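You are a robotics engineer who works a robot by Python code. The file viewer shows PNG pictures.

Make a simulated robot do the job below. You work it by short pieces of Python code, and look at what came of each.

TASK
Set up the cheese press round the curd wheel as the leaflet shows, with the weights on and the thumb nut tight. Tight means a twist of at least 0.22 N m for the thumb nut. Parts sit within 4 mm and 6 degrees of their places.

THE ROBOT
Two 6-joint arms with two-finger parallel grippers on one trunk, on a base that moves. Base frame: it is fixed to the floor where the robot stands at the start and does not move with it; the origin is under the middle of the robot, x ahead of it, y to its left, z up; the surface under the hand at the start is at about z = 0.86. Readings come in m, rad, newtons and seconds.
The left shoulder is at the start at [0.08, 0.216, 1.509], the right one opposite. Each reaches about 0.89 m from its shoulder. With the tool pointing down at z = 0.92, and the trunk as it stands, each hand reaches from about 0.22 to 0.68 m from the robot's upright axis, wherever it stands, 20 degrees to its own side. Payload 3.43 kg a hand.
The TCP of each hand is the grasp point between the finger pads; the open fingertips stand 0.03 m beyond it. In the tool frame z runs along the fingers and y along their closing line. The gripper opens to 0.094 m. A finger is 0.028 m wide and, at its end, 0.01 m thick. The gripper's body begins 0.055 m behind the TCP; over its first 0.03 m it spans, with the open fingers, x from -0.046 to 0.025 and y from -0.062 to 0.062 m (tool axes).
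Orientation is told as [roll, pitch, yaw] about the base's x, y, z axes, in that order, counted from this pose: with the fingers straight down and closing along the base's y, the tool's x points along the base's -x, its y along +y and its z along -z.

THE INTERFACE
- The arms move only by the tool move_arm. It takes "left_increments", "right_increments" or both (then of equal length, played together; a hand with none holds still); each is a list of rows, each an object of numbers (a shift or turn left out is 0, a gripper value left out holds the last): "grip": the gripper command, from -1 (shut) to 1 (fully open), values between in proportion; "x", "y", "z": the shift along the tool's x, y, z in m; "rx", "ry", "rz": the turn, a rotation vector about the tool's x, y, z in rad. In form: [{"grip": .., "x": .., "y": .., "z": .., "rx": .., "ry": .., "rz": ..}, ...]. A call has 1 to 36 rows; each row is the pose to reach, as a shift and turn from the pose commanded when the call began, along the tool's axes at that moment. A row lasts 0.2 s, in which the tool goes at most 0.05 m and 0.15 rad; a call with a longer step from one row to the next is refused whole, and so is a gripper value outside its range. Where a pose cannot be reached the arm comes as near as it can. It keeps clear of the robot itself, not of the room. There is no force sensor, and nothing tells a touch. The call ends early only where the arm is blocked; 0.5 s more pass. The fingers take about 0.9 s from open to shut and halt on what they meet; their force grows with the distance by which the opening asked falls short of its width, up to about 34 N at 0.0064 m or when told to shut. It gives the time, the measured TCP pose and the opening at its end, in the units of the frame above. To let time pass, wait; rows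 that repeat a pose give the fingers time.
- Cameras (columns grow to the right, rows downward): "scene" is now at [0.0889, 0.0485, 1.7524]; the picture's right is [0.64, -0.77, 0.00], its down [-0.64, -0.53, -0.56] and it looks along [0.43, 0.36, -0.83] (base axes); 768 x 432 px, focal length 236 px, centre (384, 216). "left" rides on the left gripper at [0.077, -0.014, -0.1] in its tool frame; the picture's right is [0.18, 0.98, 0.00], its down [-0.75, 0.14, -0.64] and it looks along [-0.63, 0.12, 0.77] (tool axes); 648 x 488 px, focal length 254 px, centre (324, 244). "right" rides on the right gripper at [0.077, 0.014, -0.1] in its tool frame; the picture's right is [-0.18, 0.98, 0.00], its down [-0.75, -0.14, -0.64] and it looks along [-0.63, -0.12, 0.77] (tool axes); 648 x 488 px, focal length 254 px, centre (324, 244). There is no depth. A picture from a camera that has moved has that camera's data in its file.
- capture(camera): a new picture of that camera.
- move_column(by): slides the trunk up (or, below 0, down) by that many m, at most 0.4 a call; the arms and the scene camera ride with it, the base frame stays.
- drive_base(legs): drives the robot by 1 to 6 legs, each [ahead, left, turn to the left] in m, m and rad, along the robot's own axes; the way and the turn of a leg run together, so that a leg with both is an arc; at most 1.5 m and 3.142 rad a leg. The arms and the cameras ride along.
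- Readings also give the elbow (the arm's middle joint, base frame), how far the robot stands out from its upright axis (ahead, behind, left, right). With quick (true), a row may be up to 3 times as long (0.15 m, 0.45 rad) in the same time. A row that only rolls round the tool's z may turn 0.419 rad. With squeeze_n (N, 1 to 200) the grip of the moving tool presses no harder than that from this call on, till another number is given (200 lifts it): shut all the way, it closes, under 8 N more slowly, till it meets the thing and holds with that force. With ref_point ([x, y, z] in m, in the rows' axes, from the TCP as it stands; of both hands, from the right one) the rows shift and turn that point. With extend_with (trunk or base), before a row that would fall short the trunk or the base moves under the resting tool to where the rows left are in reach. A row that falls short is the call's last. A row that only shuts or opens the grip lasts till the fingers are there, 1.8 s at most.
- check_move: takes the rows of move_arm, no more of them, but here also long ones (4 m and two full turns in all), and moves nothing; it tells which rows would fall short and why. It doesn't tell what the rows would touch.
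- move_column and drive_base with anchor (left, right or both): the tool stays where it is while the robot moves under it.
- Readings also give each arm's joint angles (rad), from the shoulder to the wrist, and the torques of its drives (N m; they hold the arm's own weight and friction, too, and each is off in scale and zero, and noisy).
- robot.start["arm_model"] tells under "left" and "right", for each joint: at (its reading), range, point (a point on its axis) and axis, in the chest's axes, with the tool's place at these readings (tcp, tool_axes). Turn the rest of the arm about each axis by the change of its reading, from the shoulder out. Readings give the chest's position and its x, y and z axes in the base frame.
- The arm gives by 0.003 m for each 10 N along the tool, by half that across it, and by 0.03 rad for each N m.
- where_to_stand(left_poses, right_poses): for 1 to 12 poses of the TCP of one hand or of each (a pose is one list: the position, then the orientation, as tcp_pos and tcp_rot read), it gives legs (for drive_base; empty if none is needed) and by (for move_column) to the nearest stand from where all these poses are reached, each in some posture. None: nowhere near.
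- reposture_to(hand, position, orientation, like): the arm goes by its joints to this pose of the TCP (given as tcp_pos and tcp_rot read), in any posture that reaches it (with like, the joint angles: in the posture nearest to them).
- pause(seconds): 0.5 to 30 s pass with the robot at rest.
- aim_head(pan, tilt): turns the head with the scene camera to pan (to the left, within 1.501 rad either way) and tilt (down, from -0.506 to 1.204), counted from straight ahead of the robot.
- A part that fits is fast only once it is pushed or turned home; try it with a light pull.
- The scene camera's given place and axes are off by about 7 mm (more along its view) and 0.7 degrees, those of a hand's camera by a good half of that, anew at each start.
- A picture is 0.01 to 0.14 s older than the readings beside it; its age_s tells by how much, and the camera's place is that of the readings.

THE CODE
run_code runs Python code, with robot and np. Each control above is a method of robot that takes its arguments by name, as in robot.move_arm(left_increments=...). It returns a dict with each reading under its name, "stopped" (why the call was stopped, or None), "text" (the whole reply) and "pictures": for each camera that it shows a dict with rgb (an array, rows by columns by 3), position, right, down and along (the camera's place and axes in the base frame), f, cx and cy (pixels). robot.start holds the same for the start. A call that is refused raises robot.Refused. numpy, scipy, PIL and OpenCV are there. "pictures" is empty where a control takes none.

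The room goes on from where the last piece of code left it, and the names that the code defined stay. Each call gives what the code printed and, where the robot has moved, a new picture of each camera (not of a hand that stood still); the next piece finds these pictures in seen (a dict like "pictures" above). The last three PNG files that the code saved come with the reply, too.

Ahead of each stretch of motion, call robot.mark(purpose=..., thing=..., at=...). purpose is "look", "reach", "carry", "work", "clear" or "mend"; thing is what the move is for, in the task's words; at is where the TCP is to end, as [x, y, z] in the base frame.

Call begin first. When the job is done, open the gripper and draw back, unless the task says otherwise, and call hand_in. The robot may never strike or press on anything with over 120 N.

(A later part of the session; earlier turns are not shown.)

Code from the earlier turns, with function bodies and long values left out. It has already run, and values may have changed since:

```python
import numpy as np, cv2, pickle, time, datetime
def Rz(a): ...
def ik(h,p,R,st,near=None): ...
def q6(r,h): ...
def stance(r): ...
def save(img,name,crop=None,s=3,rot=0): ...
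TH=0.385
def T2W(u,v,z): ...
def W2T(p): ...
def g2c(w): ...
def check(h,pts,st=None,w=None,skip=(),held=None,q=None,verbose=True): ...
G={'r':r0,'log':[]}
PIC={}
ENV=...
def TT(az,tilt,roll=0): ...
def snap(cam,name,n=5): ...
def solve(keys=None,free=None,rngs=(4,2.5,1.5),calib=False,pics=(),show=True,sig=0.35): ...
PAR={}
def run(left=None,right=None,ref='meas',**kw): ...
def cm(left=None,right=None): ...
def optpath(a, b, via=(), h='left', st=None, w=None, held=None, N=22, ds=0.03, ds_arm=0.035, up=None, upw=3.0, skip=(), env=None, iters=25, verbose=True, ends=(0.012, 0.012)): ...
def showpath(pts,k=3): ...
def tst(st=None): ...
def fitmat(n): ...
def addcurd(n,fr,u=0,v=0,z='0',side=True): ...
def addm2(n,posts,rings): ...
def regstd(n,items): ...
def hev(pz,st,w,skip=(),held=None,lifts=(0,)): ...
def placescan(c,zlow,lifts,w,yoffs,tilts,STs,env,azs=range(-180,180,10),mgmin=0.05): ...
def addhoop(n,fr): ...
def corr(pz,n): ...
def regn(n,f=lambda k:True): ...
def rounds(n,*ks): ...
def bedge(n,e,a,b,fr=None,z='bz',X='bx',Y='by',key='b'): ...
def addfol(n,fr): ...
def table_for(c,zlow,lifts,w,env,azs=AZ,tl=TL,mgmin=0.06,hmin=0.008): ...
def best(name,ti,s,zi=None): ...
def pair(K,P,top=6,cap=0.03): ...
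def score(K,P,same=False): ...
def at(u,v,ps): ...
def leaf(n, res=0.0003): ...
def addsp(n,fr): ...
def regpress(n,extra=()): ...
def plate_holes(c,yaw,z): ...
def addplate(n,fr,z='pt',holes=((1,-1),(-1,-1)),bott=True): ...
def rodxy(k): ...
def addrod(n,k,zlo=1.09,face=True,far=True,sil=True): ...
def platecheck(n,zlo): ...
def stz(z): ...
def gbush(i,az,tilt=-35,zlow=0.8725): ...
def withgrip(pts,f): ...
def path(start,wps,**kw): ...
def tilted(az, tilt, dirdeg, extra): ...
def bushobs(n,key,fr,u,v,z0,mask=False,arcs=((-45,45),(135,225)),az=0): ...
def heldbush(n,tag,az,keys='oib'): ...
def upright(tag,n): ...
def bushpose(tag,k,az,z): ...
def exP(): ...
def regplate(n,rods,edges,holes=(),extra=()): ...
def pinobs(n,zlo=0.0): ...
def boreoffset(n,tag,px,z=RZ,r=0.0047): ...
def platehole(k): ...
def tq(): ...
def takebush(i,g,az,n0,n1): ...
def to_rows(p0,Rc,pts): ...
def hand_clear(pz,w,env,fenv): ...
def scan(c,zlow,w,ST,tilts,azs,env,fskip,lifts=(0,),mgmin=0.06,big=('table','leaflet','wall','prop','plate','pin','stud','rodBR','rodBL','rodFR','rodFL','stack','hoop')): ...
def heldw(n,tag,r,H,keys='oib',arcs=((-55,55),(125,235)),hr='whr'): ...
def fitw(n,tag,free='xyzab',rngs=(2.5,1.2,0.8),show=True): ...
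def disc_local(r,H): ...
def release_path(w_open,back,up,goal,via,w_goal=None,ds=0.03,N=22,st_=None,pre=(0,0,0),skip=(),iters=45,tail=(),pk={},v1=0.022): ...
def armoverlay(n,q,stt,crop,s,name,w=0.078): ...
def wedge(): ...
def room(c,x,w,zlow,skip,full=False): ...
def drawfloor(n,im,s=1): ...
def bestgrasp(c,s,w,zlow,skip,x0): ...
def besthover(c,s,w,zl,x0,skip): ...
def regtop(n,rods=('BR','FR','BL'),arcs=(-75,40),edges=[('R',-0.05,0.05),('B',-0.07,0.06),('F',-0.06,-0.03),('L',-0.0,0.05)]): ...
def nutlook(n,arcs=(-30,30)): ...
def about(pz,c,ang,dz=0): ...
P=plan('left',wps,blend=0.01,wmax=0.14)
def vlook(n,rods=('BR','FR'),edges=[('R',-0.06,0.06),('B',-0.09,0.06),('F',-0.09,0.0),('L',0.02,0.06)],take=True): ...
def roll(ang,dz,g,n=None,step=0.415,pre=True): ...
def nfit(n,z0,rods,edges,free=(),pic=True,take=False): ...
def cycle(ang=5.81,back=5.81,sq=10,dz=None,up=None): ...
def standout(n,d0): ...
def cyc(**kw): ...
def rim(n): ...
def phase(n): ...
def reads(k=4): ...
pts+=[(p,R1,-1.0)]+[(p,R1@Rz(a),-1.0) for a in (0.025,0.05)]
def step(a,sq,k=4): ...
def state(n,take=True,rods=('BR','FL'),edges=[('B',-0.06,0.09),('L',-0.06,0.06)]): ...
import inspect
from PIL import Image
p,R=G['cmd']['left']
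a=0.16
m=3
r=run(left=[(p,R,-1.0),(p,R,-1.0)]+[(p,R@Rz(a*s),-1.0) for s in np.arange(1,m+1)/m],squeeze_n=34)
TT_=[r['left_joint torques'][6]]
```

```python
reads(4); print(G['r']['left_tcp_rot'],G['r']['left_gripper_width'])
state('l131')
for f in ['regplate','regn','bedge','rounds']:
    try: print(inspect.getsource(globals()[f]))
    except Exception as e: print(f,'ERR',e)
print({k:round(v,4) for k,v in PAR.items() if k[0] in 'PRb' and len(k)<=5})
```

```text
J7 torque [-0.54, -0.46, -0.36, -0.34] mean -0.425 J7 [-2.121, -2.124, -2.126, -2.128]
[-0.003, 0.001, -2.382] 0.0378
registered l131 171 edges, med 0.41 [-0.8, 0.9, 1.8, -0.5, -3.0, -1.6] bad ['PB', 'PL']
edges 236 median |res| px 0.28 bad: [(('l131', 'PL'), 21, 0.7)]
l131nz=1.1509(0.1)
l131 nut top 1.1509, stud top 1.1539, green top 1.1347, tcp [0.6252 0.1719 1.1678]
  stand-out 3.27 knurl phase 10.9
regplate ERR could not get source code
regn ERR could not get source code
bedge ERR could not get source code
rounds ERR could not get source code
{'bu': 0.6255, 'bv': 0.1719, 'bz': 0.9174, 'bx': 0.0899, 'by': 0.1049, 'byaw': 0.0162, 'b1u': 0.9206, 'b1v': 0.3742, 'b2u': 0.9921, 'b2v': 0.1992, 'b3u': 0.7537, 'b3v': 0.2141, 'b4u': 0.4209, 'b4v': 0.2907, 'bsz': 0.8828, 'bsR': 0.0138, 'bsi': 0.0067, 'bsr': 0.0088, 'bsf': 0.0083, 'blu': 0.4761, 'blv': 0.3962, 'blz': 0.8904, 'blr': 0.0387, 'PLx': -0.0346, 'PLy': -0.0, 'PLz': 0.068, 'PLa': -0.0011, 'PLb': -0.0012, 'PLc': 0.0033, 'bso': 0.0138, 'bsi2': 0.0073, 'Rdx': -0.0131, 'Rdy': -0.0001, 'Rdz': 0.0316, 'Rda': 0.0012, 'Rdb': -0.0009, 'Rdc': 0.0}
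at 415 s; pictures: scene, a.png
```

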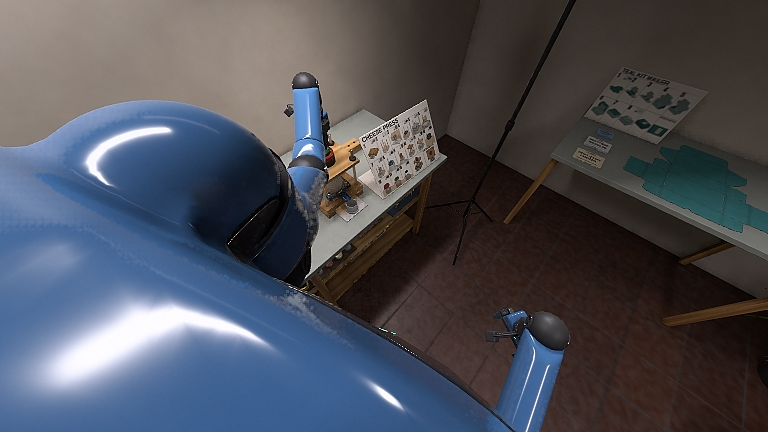

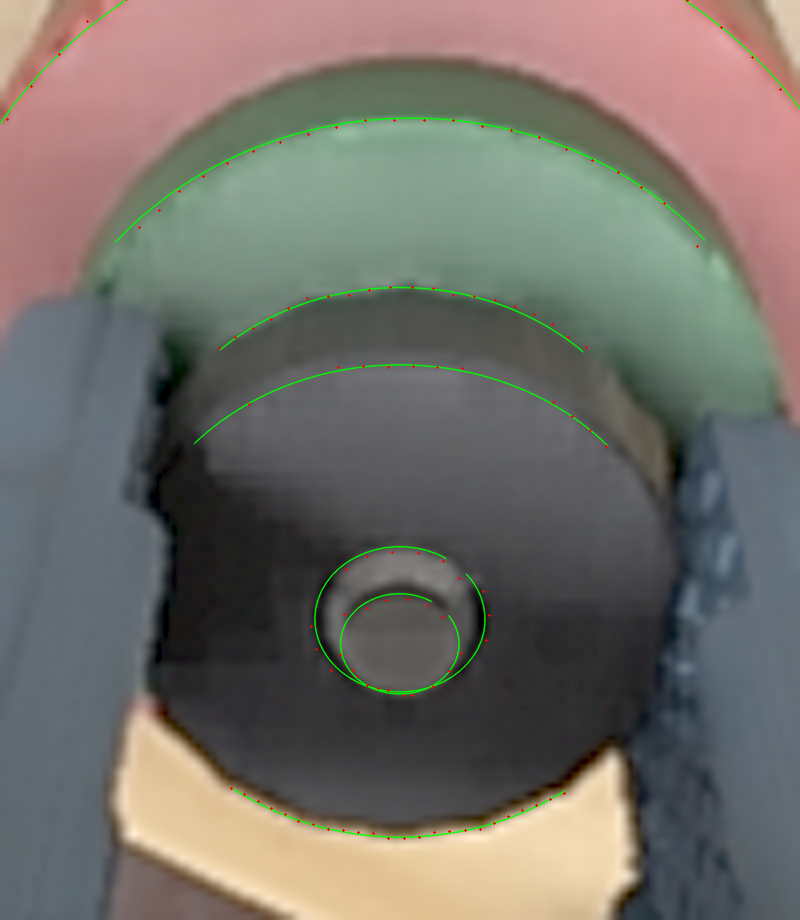

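```python
p,R=G['cmd']['left']; print(W2T(p),R.round(3))
for az,t in [(0,0),(0,20),(-60,20)]:
    print(az,t,TT(az,t).round(3).tolist())
print(tst(), stance(G['r']))
print(type(ENV), list(ENV.keys()) if isinstance(ENV,dict) else len(ENV))
for k in list(ENV.keys()):
    print(k,str(ENV[k])[:150].replace('\n',' '))
import inspect
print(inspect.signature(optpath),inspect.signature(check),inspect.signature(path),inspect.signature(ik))
print([ (j['range']) for j in robot.start['arm_model']['left']['joints']] if 'joints' in robot.start['arm_model']['left'] else robot.start['arm_model']['left'].keys())
```

```text
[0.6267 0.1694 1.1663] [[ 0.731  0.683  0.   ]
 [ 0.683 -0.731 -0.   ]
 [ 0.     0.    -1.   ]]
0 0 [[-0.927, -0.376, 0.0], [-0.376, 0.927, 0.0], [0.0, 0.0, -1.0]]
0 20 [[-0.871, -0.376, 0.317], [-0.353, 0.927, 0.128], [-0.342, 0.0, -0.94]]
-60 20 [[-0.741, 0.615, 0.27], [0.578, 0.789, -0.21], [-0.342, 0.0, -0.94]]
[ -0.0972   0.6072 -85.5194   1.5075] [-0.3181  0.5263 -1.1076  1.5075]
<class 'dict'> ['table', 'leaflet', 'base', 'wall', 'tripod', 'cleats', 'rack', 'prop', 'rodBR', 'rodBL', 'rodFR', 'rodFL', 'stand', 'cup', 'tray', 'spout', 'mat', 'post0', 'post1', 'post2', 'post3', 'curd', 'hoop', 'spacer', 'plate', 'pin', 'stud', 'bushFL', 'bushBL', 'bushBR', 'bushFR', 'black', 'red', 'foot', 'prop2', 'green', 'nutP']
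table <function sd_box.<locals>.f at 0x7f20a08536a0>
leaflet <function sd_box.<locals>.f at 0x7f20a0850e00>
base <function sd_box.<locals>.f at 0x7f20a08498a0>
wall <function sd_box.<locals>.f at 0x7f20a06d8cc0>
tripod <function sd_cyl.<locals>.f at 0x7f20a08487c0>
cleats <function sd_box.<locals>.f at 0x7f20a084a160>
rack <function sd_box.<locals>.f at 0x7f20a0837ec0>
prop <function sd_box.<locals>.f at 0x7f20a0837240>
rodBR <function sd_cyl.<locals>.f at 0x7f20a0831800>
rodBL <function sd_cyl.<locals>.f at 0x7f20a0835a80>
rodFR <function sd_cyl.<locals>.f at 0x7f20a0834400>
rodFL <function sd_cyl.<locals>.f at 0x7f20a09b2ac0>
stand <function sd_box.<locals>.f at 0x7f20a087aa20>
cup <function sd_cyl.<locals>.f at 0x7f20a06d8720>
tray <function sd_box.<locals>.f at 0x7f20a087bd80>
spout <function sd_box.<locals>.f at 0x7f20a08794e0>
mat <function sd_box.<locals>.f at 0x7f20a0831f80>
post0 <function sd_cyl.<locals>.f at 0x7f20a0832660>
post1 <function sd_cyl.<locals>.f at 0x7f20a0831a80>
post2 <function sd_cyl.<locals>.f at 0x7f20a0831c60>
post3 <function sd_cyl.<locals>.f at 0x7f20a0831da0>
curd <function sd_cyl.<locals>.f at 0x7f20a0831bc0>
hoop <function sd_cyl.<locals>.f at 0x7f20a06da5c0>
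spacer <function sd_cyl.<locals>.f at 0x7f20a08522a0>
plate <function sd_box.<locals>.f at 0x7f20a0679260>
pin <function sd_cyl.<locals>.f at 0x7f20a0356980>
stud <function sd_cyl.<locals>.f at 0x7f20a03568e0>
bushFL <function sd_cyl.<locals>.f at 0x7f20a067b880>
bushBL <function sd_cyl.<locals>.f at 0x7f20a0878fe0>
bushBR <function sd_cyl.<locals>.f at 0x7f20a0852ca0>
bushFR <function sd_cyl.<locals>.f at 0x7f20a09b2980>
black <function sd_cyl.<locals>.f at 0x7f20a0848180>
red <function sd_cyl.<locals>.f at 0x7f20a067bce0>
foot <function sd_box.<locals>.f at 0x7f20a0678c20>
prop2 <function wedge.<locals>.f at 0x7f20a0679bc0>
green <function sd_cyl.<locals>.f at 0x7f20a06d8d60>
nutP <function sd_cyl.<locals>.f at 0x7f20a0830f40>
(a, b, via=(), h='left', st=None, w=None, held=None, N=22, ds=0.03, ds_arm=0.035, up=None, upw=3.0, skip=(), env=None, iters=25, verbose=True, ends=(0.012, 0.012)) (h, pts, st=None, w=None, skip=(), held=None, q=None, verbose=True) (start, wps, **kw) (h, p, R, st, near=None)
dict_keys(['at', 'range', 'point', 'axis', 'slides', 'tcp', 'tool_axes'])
at 415 s; pictures: none, as the robot has not moved
```

```python
am=robot.start['arm_model']['left']; print(am['range'])
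st_=stance(G['r']); q0=q6(G['r'],'left'); print(q0)
print('scene cam T',W2T(PIC['s19']['position']))
for (u,v,z,az,t) in [(0.42,0.40,1.18,-48,25),(0.45,0.45,1.18,-58,25),(0.45,0.50,1.18,-60,25),(0.40,0.45,1.17,-50,25),(0.38,0.35,1.17,-36,25),(0.45,0.42,1.2,-55,25)]:
    g=(T2W(u,v,z),TT(az,t))
    res=ik('left',g[0],g[1],st_,q0*np.array([1,1,1,1,1,0]) if len(q0)==6 else q0)
    print((u,v,z,az,t),[np.round(x,2) for x in res])
    check('left',[(g[0],g[1],g2c(0.06))],q=res[0])
    print('  wall',ENV['wall'](np.array([g[0]])),ENV['wall'](np.array([[u,v,z]])))
```

```text
[[-1.8675, 1.8675], [-1.15192, 2.16421], [0.0, 0.0], [0.03491, 2.56563], [-2.86234, 2.86234], [-2.00713, 2.00713], [-3.00197, 3.00197]]
[ 0.852  0.916  0.944 -0.003 -1.862 -2.128]
scene cam T [-0.0422  0.5228  1.7521]
(0.42, 0.4, 1.18, -48, 25) [array([ 1.17, -0.04,  2.5 ,  0.24, -2.06, -0.36]), np.float64(-0.05)]
left rows 1 joint margin (-0.049, 0, array([ 1.1676, -0.0443,  2.4977,  0.2366, -2.0558, -0.3599])) max dq (0, 0) 
  clear [(0.1704, 'fing', 'plate', 0), (0.1723, 'fing', 'rodFL', 0), (0.1784, 'fing', 'bushFL', 0), (0.2151, 'body', 'rodFL', 0), (0.233, 'body', 'plate', 0)]
  wall [0.632] [0.5125]
(0.45, 0.45, 1.18, -58, 25) [array([ 1.42,  0.03,  2.41,  0.41, -2.13, -0.66]), np.float64(-0.13)]
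left rows 1 joint margin (-0.125, 0, array([ 1.4173,  0.0308,  2.4114,  0.414 , -2.1323, -0.6596])) max dq (0, 0) 
  clear [(0.189, 'fing', 'plate', 0), (0.1934, 'fing', 'rodFL', 0), (0.1981, 'fing', 'bushFL', 0), (0.2338, 'body', 'rodFL', 0), (0.2488, 'body', 'plate', 0)]
  wall [0.602] [0.4659]
(0.45, 0.5, 1.18, -60, 25) [array([ 1.6 ,  0.04,  2.4 ,  0.5 , -2.19, -0.81]), np.float64(-0.19)]
left rows 1 joint margin (-0.185, 0, array([ 1.5997,  0.0392,  2.4012,  0.4954, -2.1922, -0.812 ])) max dq (0, 0) 
  clear [(0.2286, 'fing', 'plate', 0), (0.2356, 'fing', 'rodFL', 0), (0.2381, 'fing', 'bushFL', 0), (0.2714, 'body', 'rodFL', 0), (0.2813, 'body', 'plate', 0)]
  wall [0.602] [0.4472]
(0.4, 0.45, 1.17, -50, 25) [array([ 1.37, -0.15,  2.56,  0.33, -2.06, -0.54]), np.float64(-0.05)]
left rows 1 joint margin (-0.051, 0, array([ 1.3651, -0.149 ,  2.5607,  0.3303, -2.0582, -0.5372])) max dq (0, 0) 
  clear [(0.2109, 'fing', 'plate', 0), (0.2204, 'fing', 'rodFL', 0), (0.2216, 'fing', 'bushFL', 0), (0.2531, 'body', 'rodFL', 0), (0.2624, 'body', 'plate', 0)]
  wall [0.652] [0.5123]
(0.38, 0.35, 1.17, -36, 25) [array([ 0.83, -0.11,  2.53, -0.01, -1.98,  0.02]), np.float64(0.03)]
left rows 1 joint margin (0.03, 0, array([ 0.8348, -0.1128,  2.5261, -0.0136, -1.9771,  0.0213])) max dq (0, 0) 
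  clear [(0.1633, 'fing', 'plate', 0), (0.1683, 'fing', 'rodFL', 0), (0.1723, 'fing', 'bushFL', 0), (0.2091, 'body', 'rodFL', 0), (0.2254, 'body', 'plate', 0)]
  wall [0.672] [0.5684]
(0.45, 0.42, 1.2, -55, 25) [array([ 1.3 ,  0.08,  2.44,  0.36, -2.16, -0.51]), np.float64(-0.16)]
left rows 1 joint margin (-0.157, 0, array([ 1.3009,  0.0808,  2.4378,  0.3619, -2.1637, -0.5107])) max dq (0, 0) 
  clear [(0.1746, 'fing', 'rodFL', 0), (0.1783, 'fing', 'plate', 0), (0.1853, 'fing', 'bushFL', 0), (0.2253, 'body', 'rodFL', 0), (0.2471, 'body', 'plate', 0)]
  wall [0.602] [0.4772]
at 415 s; pictures: none, as the robot has not moved
```

```python
for (u,v,z,az,t) in [(0.44,0.43,1.17,-54,42),(0.45,0.41,1.17,-54,40)]:
    g=(T2W(u,v,z),TT(az,t))
    res=ik('left',g[0],g[1],st_,q0*np.array([1,1,1,1,1,0])); print([np.round(x,2) for x in res])
goal=(T2W(0.45,0.41,1.17),TT(-54,40))
from scipy.spatial.transform import Rotation as Rot
p0,R0=G['cmd']['left']
az0=np.degrees(np.arctan2(-R0[1,0],-R0[0,0]))-np.degrees(np.arctan2(-TT(0,0)[1,0],-TT(0,0)[0,0])); print('az now',az0)
def lean(az,t,ldir):
    # tool with azimuth az, then leaned by t (fingers pointing toward table direction ldir)
    d=T2W(np.cos(np.radians(ldir)),np.sin(np.radians(ldir)),0)-T2W(0,0,0); ax=np.cross([0,0,-1.],d); ax/=np.linalg.norm(ax)
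    return Rot.from_rotvec(ax*np.radians(t)).as_matrix()@TT(az,0)
print(np.abs(lean(-54,40,-54)-TT(-54,40)).max())
a1=(p0+[0,0,0.028],R0)
wps=[a1+(None,0.022)]
N=12
for s in np.arange(1,N+1)/N:
    sm=s
    T0=W2T(a1[0]); u=T0[0]+(0.45-T0[0])*s; v=T0[1]+(0.41-T0[1])*s; z=T0[2]+(1.17-T0[2])*s+0.012*np.sin(np.pi*s)
    wps.append((T2W(u,v,z),lean(az0+(-54-az0)*s,40*(1-(1-s)**1.3),-45-9*s)))
P=path((p0,R0),wps,blend=0.015)
W_=g2c(0.07)
pts=[(p0,R0,W_)]+[(p,R,W_) for p,R,g in P]
print(len(pts)); check('left',pts[:4],skip=('nutP',)); check('left',pts[3:],q=ik('left',*pts[3][:2],st_,q0)[0]); showpath(pts,2); cm(pts)
```

```text
[array([ 1.48, -0.19,  2.46,  0.57, -1.75, -0.67]), np.float64(0.03)]
[array([ 1.38, -0.13,  2.43,  0.5 , -1.76, -0.6 ]), np.float64(0.09)]
az now -22.058875112536683
3.3306690738754696e-16
Traceback (most recent call last):
  File "code309", line 20, in <module>
    P=path((p0,R0),wps,blend=0.015)
IndexError: tuple index out of range
at 415 s; pictures: none, as the robot has not moved
```

```python
import dis,types
def gl(co):
    s={i.argval for i in dis.get_instructions(co) if i.opname=='LOAD_GLOBAL'}
    for c in co.co_consts:
        if isinstance(c,types.CodeType): s|=gl(c)
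    return s
mine={'R0','p0','q0','N','P','T0','am','st_','W_','a1','goal','lean','Rot','TT_','g','res','u','v','z','az','t','s','sm','wps','az0','a','m','p','R','r','c','f','k','i'}
for k_,f_ in list(globals().items()):
    if isinstance(f_,types.FunctionType):
        u_=gl(f_.__code__)&mine
        if u_: print(k_,u_,end='; ')
import subprocess
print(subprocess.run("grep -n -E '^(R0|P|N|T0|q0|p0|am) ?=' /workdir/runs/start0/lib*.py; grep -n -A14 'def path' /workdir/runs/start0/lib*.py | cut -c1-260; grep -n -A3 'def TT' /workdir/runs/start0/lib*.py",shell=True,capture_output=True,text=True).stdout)
```

```text
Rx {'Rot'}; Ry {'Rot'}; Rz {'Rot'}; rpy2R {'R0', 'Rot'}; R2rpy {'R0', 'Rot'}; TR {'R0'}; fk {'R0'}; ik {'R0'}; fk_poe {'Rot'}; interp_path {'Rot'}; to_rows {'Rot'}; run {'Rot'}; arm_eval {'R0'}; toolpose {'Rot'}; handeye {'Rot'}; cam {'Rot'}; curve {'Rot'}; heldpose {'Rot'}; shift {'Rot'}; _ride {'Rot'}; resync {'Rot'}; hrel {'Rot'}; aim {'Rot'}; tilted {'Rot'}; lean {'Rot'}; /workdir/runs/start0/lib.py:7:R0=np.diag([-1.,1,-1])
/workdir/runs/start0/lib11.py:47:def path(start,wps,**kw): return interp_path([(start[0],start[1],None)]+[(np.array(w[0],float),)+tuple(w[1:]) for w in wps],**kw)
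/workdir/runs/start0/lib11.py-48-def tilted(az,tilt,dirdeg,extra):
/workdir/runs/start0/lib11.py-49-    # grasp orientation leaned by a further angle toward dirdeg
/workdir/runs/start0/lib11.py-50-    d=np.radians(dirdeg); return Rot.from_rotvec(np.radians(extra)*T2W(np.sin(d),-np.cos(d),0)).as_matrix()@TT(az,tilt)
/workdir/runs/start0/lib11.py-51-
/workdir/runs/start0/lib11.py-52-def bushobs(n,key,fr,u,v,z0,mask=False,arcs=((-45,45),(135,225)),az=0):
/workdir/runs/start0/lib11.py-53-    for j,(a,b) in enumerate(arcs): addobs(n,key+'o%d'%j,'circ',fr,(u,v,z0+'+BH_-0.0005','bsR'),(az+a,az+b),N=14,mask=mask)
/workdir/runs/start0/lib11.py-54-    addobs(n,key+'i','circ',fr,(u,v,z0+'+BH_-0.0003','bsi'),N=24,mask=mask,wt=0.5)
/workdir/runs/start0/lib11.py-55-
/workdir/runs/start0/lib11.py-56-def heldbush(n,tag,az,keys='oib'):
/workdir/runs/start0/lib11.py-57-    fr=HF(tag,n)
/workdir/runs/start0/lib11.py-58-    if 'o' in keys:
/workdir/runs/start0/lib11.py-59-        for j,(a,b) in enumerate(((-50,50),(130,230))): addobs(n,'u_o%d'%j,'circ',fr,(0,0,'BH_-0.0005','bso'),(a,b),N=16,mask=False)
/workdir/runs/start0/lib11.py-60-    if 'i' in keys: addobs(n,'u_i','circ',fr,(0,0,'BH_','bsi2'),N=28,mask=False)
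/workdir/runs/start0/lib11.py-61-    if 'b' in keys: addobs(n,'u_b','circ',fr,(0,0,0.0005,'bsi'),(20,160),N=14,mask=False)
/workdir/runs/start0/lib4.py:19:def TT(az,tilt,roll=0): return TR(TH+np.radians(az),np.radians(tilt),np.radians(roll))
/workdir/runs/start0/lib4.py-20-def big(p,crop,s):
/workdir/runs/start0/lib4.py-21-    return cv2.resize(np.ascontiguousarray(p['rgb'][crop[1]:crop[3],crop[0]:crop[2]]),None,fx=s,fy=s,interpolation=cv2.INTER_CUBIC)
at 415 s; pictures: none, as the robot has not moved
```

```python
R0=np.diag([-1.,1,-1])
print(subprocess.run("grep -h -A22 'def interp_path' /workdir/runs/start0/lib*.py | cut -c1-220 | tail -24",shell=True,capture_output=True,text=True).stdout)
pS,RS=G['cmd']['left']
azS=np.degrees(np.arctan2(-RS[1,0],-RS[0,0])-TH); print('az now',azS,np.abs(TT(azS,0)-RS).max())
aUp=(pS+[0,0,0.026],RS); TS=W2T(aUp[0]); wps=[aUp+(None,0.022)]
for s in np.arange(1,13)/12:
    wps.append((T2W(TS[0]+(0.45-TS[0])*s,TS[1]+(0.41-TS[1])*s,TS[2]+(1.17-TS[2])*s+0.012*np.sin(np.pi*s)),tilted(azS+(-54-azS)*s,0,-45-9*s,40*(1-(1-s)**1.3)),None))
PP=path((pS,RS),wps,blend=0.015)
WO=g2c(0.07)
pts=[(pS,RS,WO)]+[(x[0],x[1],WO) for x in PP]
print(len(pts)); check('left',pts[:4],skip=('nutP',)); check('left',pts[3:],q=ik('left',*pts[3][:2],st_,q0)[0]); showpath(pts,1); cm(pts)
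```

```text
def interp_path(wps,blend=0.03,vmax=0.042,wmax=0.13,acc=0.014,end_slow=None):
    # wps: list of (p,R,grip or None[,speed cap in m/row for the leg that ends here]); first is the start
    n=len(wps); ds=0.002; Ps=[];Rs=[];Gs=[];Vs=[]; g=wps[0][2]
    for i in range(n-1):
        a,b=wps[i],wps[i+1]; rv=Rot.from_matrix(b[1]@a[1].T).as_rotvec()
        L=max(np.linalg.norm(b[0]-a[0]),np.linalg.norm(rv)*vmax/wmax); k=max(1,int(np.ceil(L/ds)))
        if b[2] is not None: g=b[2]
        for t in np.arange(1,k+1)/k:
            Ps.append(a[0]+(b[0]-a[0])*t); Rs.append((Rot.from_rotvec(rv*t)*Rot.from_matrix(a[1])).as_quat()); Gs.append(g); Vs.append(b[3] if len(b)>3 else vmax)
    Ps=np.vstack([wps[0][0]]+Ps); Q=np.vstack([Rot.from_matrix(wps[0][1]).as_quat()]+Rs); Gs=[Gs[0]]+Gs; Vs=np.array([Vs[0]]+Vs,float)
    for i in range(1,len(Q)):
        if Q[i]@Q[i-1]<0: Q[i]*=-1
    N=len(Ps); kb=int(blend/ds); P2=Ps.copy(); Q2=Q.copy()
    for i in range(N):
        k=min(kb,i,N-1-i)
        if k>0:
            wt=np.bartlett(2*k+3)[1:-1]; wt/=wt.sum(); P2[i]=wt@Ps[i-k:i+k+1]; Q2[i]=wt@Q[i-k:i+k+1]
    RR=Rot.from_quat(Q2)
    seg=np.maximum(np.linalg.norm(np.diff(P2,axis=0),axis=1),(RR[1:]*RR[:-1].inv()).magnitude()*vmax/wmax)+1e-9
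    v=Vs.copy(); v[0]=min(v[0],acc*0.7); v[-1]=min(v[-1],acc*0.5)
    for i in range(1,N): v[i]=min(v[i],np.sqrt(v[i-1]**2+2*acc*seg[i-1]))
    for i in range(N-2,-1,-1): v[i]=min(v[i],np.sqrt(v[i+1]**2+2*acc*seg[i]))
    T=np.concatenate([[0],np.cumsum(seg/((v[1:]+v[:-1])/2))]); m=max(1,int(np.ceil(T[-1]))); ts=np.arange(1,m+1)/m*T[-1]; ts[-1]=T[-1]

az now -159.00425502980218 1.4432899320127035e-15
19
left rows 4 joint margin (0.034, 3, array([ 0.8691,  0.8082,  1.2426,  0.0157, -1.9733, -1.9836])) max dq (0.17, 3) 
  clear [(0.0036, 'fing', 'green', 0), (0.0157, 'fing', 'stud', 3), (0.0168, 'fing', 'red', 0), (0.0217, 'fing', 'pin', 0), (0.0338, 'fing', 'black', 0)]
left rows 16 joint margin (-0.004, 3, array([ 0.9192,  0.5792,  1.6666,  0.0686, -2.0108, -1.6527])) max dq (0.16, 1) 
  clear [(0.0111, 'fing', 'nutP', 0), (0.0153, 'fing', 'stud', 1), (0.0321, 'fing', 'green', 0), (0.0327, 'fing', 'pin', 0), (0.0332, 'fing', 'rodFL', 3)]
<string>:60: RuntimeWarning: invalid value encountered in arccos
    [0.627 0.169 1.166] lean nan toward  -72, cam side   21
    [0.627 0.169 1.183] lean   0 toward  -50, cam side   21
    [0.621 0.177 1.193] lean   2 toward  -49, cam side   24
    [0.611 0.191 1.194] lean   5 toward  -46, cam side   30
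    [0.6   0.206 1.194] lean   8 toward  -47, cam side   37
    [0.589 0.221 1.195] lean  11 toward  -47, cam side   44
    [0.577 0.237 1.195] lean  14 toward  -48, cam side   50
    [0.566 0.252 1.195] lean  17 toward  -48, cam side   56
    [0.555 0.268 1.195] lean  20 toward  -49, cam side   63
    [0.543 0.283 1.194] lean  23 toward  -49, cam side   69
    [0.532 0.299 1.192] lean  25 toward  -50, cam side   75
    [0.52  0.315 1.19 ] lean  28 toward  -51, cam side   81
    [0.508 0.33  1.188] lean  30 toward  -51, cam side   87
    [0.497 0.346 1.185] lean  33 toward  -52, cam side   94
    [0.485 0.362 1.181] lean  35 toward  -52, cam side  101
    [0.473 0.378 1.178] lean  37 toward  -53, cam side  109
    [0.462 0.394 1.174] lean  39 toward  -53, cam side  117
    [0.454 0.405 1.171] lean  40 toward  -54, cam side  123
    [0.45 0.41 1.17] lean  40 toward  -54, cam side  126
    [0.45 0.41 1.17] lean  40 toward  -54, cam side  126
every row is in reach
at 415 s; pictures: scene
```

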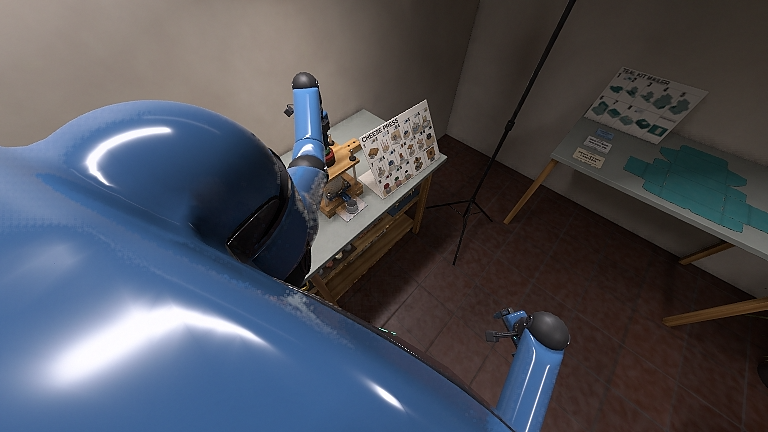

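```python
print({k:round(v,4) for k,v in PAR.items() if (k[0] in 'nspg' and not k[1:3].isdigit() and len(k)<=5)})
for nm in ['pin','stud','green','nutP']:
    print(nm,[ (np.round(c.cell_contents,4).tolist() if not callable(c.cell_contents) else None) for c in ENV[nm].__closure__],ENV[nm].__code__.co_freevars)
aUp=(pS+[0,0,0.028],RS); TS=W2T(aUp[0]); wps=[aUp+(None,0.022)]
for s in np.arange(1,13)/12:
    wps.append((T2W(TS[0]+(0.45-TS[0])*s,TS[1]+(0.41-TS[1])*s,TS[2]+(1.17-TS[2])*s+0.012*np.sin(np.pi*s)),tilted(azS+(-54-azS)*s,0,-45-9*s,40*(1-(1-s)**1.9)),None))
PP=path((pS,RS),wps,blend=0.015)
pts=[(pS,RS,WO)]+[(x[0],x[1],WO) for x in PP]
print(len(pts)); check('left',pts[:4],skip=('nutP',)); check('left',pts[3:],q=ik('left',*pts[3][:2],st_,q0)[0]); cm(pts)
```

```text
{'spu': 0.9837, 'spv': 0.3068, 'spz': 0.9192, 'spr': 0.0235, 'sph': 0.0114, 'gru': 0.695, 'grv': -0.1112, 'grz': 0.8739, 'grr': 0.0289, 'nu': 0.6735, 'nv': -0.0109, 'nz': 0.8743, 'nr': 0.0199, 'nh': 0.005, 's1_0': 0.0001, 's1_1': -0.0002, 's1_2': -0.0002, 's1_3': 0.0001, 's1_4': 0.0001, 's1_5': 0.0002, 'shu': 0.4673, 'shz': 0.1851, 'pu': 0.6531, 'pv': 0.5055, 'pz': 0.874, 'phr': 0.01, 'pinr': 0.0099, 'pinz': 0.9359, 'stz': 0.9553, 'str_': 0.0047, 'pyaw': 0.0294, 'px': 0.0878, 'py': 0.105, 'sx': -0.162, 'sy': 0.0646, 'sz': 0.8655, 'sph_': 0.059, 's3u': 0.6267, 's3v': 0.1715, 'pt': 0.014, 'phx': 0.068, 'phy': 0.0851, 'p2u': np.float64(0.6256), 'p2v': np.float64(0.1719), 'p2y': 0.0197, 'p2z': 1.0718, 'grr2': 0.0294, 'nbr': 0.0057, 'g2u': np.float64(0.6256), 'g2v': np.float64(0.1713), 'g2z': 1.1311, 's2u': np.float64(0.6249), 's2v': np.float64(0.1716), 's2r': 0.0085, 's3r': 0.0045, 'g3z': 1.1347, 'n3z': 1.155, 's3z': 1.1539, 'n3r': 0.0194, 's4r': 0.0041, 'g3r': 0.0292, 'nb2': 0.006, 'nth': 0.0112}
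pin [0.01, 0.515, 0.3949, 1.07, 1.134] ('r', 'x', 'y', 'z0', 'z1')
stud [0.005, 0.515, 0.3949, 1.13, 1.154] ('r', 'x', 'y', 'z0', 'z1')
green [0.0295, 0.5153, 0.3942, 1.118, 1.134] ('r', 'x', 'y', 'z0', 'z1')
nutP [0.0205, 0.515, 0.3938, 1.134, 1.155] ('r', 'x', 'y', 'z0', 'z1')
20
left rows 4 joint margin (0.05, 3, array([ 0.8669,  0.8206,  1.2229,  0.0176, -1.957 , -2.0158])) max dq (0.17, 3) 
  clear [(0.0036, 'fing', 'green', 0), (0.0168, 'fing', 'red', 0), (0.0211, 'fing', 'stud', 3), (0.0217, 'fing', 'pin', 0), (0.0338, 'fing', 'black', 0)]
left rows 17 joint margin (0.038, 1, array([ 0.8811,  0.7343,  1.3876,  0.0348, -1.9687, -1.9173])) max dq (0.16, 1) 
  clear [(0.0132, 'fing', 'nutP', 0), (0.0176, 'fing', 'stud', 1), (0.0312, 'fing', 'rodFL', 4), (0.034, 'fing', 'green', 0), (0.0359, 'fing', 'pin', 0)]
every row is in reach
at 415 s; pictures: scene
```

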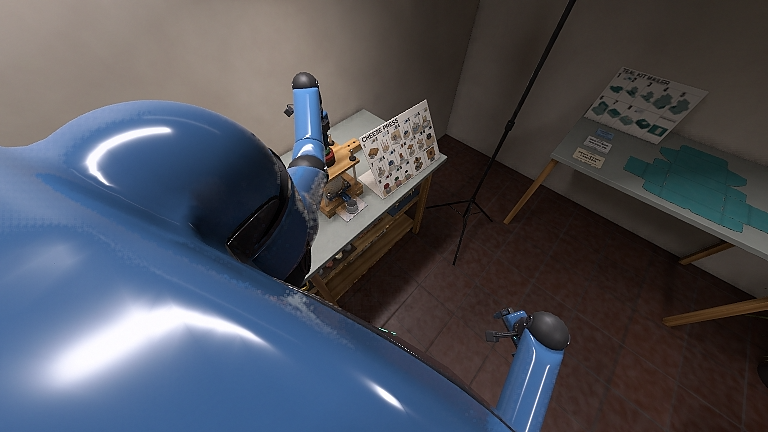

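```python
robot.mark(purpose='clear',thing='thumb nut',at=[float(x) for x in pts[-1][0]])
r=run(left=pts[:1])
print(r['left_joint torques'],r['left_joint angles'])
state('l132')
```

```text
left T [0.6243 0.1713 1.1676] vs aim mm [-2.4  1.9  1.3] vs cmd [-2.4  1.9  1.3] rot mrad [ 2.9 -2.1 -3.8] w 0.0698 chest z 1.5076 t 415.8
[-0.54, 20.05, 0.17, 5.96, -0.02, -0.08, 0.05] [0.852, 0.92, 0.0, 0.941, -0.003, -1.862, -2.136]
registered l132 170 edges, med 0.38 [0.4, -0.1, 1.9, -0.8, -3.8, -1.5] bad ['PB', 'PL']
edges 235 median |res| px 0.24 bad: [(('l132', 'PL'), 23, 0.7)]
l132nz=1.1507(0.1)
l132 nut top 1.1507, stud top 1.1539, green top 1.1347, tcp [0.6246 0.1712 1.1694]
  stand-out 3.11 knurl phase 11.1
at 416 s; pictures: scene, left, a.png
```

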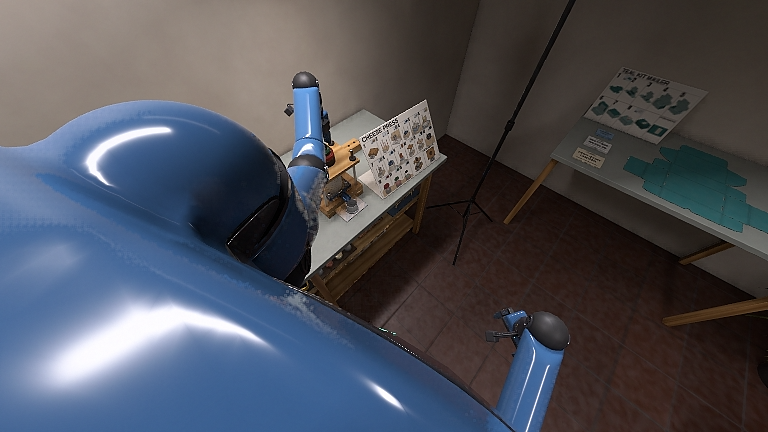

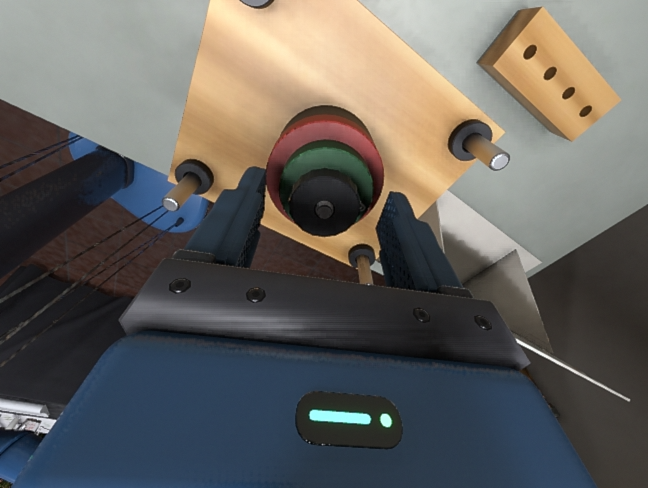

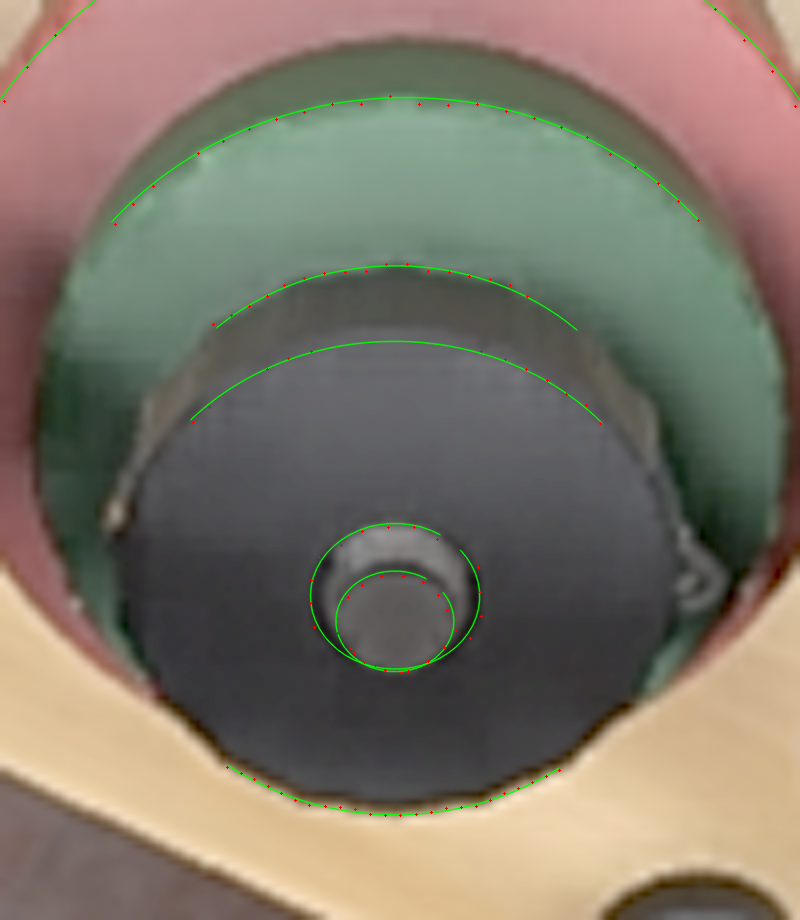

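```python
robot.mark(purpose='clear',thing='cheese press',at=[float(x) for x in pts[-1][0]])
r=run(left=pts[1:])
print(r['stopped'])
snap('left','l133'); snap('scene','s20')
Image.fromarray(PIC['l133']['rgb']).resize((1296,976),Image.LANCZOS).save('a.png')
Image.fromarray(PIC['s20']['rgb'][80:260,280:470]).resize((190*6,180*6),Image.LANCZOS).save('b.png')
```

```text
left T [0.4472 0.4122 1.1694] vs aim mm [-2.8  2.2 -0.6] vs cmd [-2.8  2.2 -0.6] rot mrad [-0.7 -0.5 -1.5] w 0.0698 chest z 1.5093 t 420.6
None
at 421 s; pictures: scene, left, a.png, b.png
```

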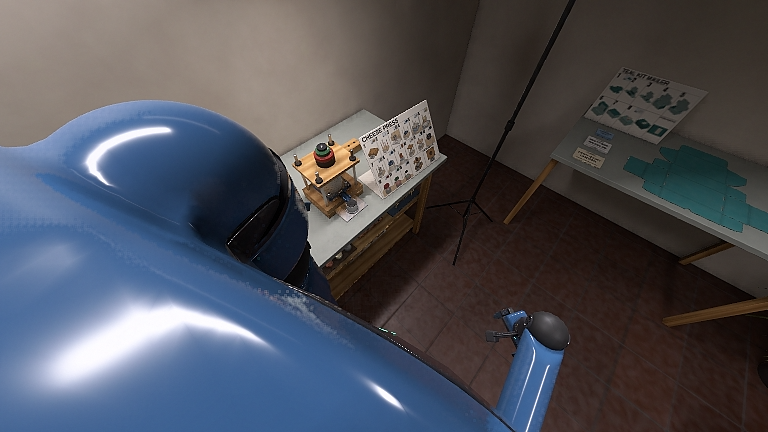

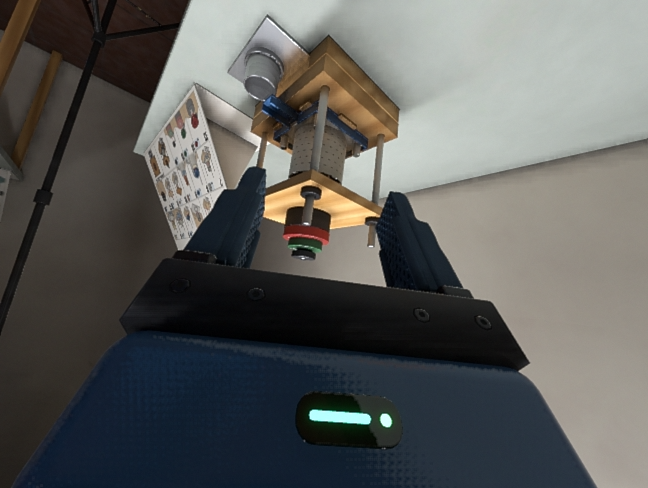

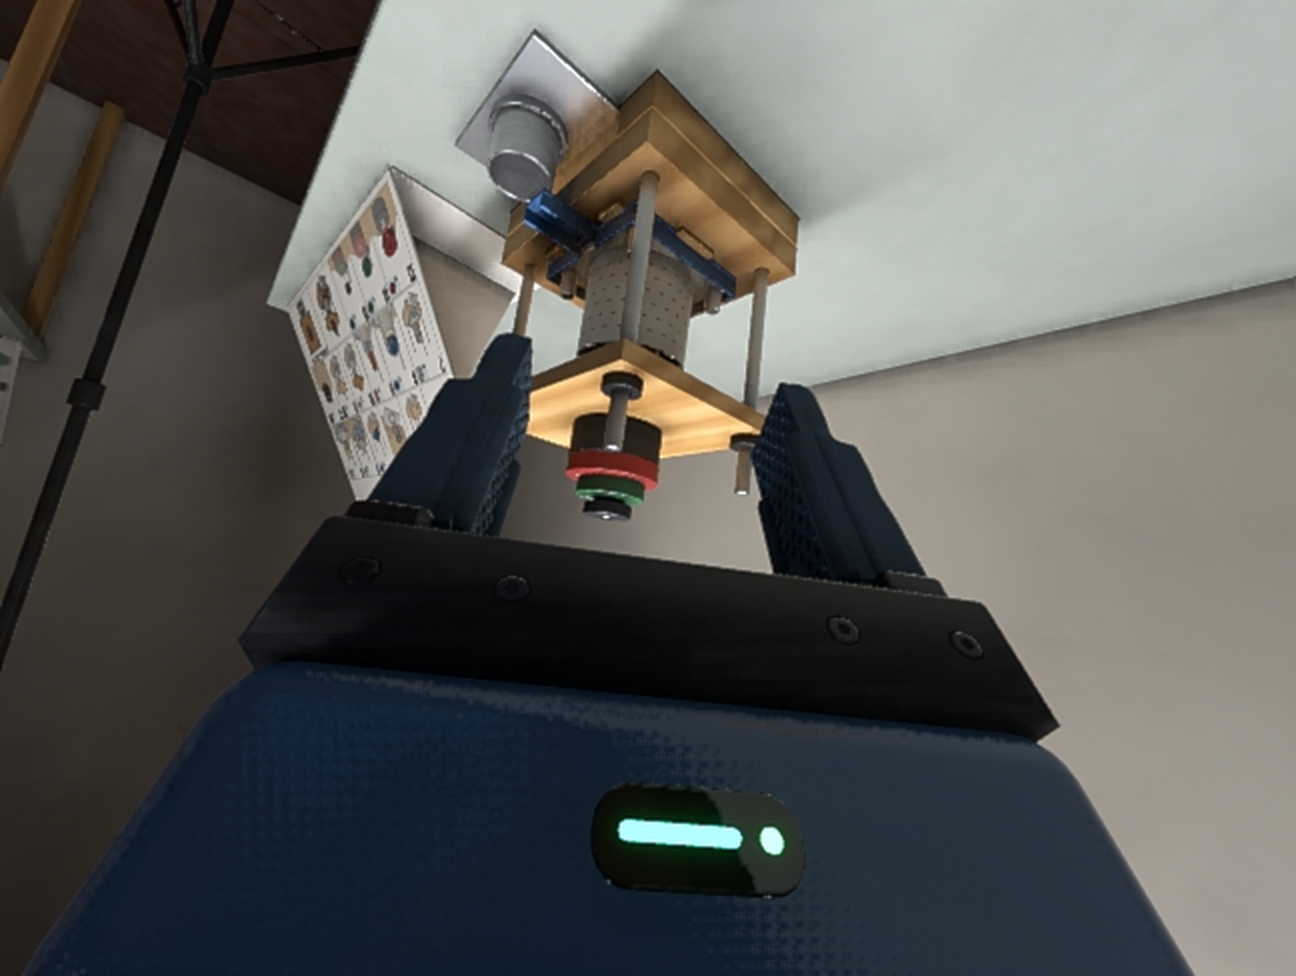

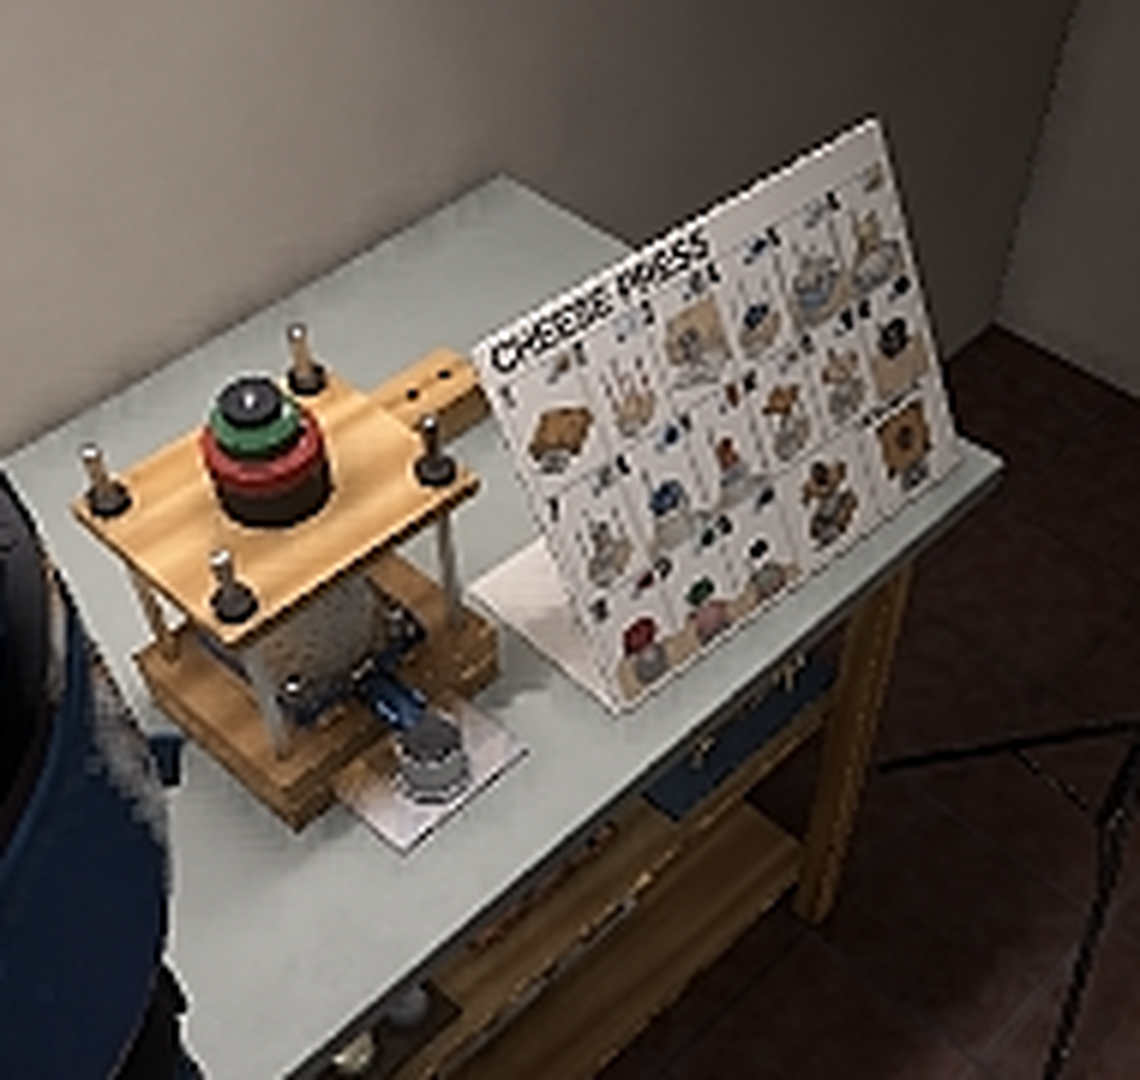

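```python
im=PIC['l133']['rgb'][5:275,215:415][::-1,::-1].astype(float)/255
Image.fromarray((im**0.7*255).astype(np.uint8)).resize((200*4,270*4),Image.LANCZOS).save('a.png')
print(subprocess.run("grep -h -A8 'def regplate' /workdir/runs/start0/lib*.py | cut -c1-260 | tail -10",shell=True,capture_output=True,text=True).stdout)
old={k:PAR[k] for k in ('p2u','p2v','p2y')}
try:
    solve(lambda k:k[0]=='l132' and k[1][0] in 'RP',free=['p2y','p2u','p2v'],pics=['l132'],rngs=(2,1.2,0.8))
    print(old,{k:PAR[k] for k in old},'base',PAR['bu'],PAR['bv'],PAR['byaw'])
except Exception as e: print('ERR',e)
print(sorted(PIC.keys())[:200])
```

```text
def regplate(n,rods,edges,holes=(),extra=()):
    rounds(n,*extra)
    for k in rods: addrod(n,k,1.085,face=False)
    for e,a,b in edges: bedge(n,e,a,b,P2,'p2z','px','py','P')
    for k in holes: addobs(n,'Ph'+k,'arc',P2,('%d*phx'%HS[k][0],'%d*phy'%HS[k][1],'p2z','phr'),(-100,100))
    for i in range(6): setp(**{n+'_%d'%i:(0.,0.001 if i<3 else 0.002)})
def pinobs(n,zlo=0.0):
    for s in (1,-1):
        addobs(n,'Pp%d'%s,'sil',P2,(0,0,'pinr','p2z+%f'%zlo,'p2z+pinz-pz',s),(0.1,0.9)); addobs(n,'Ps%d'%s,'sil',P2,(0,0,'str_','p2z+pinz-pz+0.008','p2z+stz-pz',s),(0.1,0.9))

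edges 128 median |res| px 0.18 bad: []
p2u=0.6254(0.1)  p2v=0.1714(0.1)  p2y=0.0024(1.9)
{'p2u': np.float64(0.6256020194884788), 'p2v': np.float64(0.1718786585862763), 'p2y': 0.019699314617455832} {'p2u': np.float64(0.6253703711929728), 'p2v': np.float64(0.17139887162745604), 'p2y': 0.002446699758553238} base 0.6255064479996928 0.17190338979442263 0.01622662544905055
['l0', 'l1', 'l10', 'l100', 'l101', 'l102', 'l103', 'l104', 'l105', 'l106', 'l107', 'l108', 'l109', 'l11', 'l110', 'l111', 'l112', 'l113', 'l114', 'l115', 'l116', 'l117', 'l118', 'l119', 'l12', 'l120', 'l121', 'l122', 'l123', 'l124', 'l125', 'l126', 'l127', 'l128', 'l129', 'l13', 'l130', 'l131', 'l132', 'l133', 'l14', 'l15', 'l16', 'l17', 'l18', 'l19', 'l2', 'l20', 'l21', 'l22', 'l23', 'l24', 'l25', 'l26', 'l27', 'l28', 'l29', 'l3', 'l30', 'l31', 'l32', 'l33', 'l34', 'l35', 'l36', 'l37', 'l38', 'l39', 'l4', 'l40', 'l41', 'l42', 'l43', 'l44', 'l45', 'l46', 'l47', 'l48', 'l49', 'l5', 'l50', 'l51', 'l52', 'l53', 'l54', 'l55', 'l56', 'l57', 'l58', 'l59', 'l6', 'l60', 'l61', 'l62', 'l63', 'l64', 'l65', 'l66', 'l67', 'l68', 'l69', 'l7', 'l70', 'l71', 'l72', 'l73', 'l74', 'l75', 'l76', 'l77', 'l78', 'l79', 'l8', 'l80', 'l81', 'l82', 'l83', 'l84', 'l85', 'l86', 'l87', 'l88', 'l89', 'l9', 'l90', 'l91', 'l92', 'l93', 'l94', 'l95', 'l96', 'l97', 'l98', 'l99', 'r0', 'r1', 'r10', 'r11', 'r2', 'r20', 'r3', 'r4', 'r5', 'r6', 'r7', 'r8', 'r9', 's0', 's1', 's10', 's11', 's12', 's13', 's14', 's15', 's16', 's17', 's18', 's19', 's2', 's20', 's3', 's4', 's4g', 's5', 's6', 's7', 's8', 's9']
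at 421 s; pictures: a.png
```

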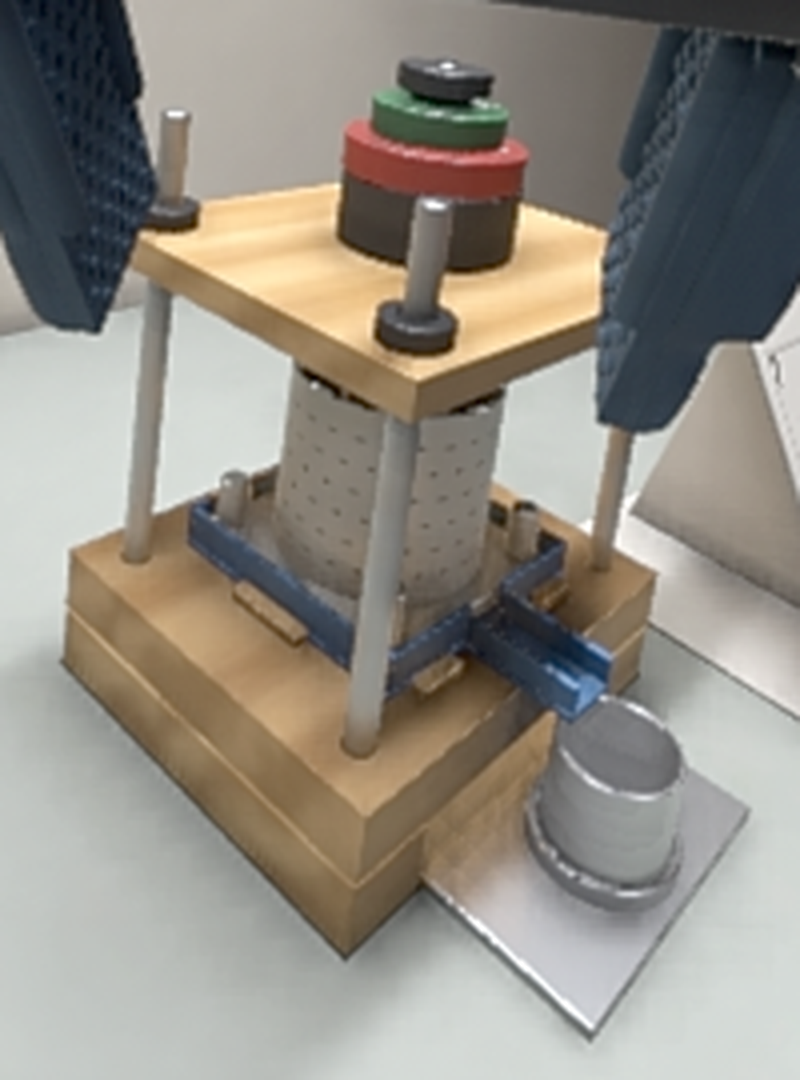

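Request:
hand_in()

```text
Handed in.
```

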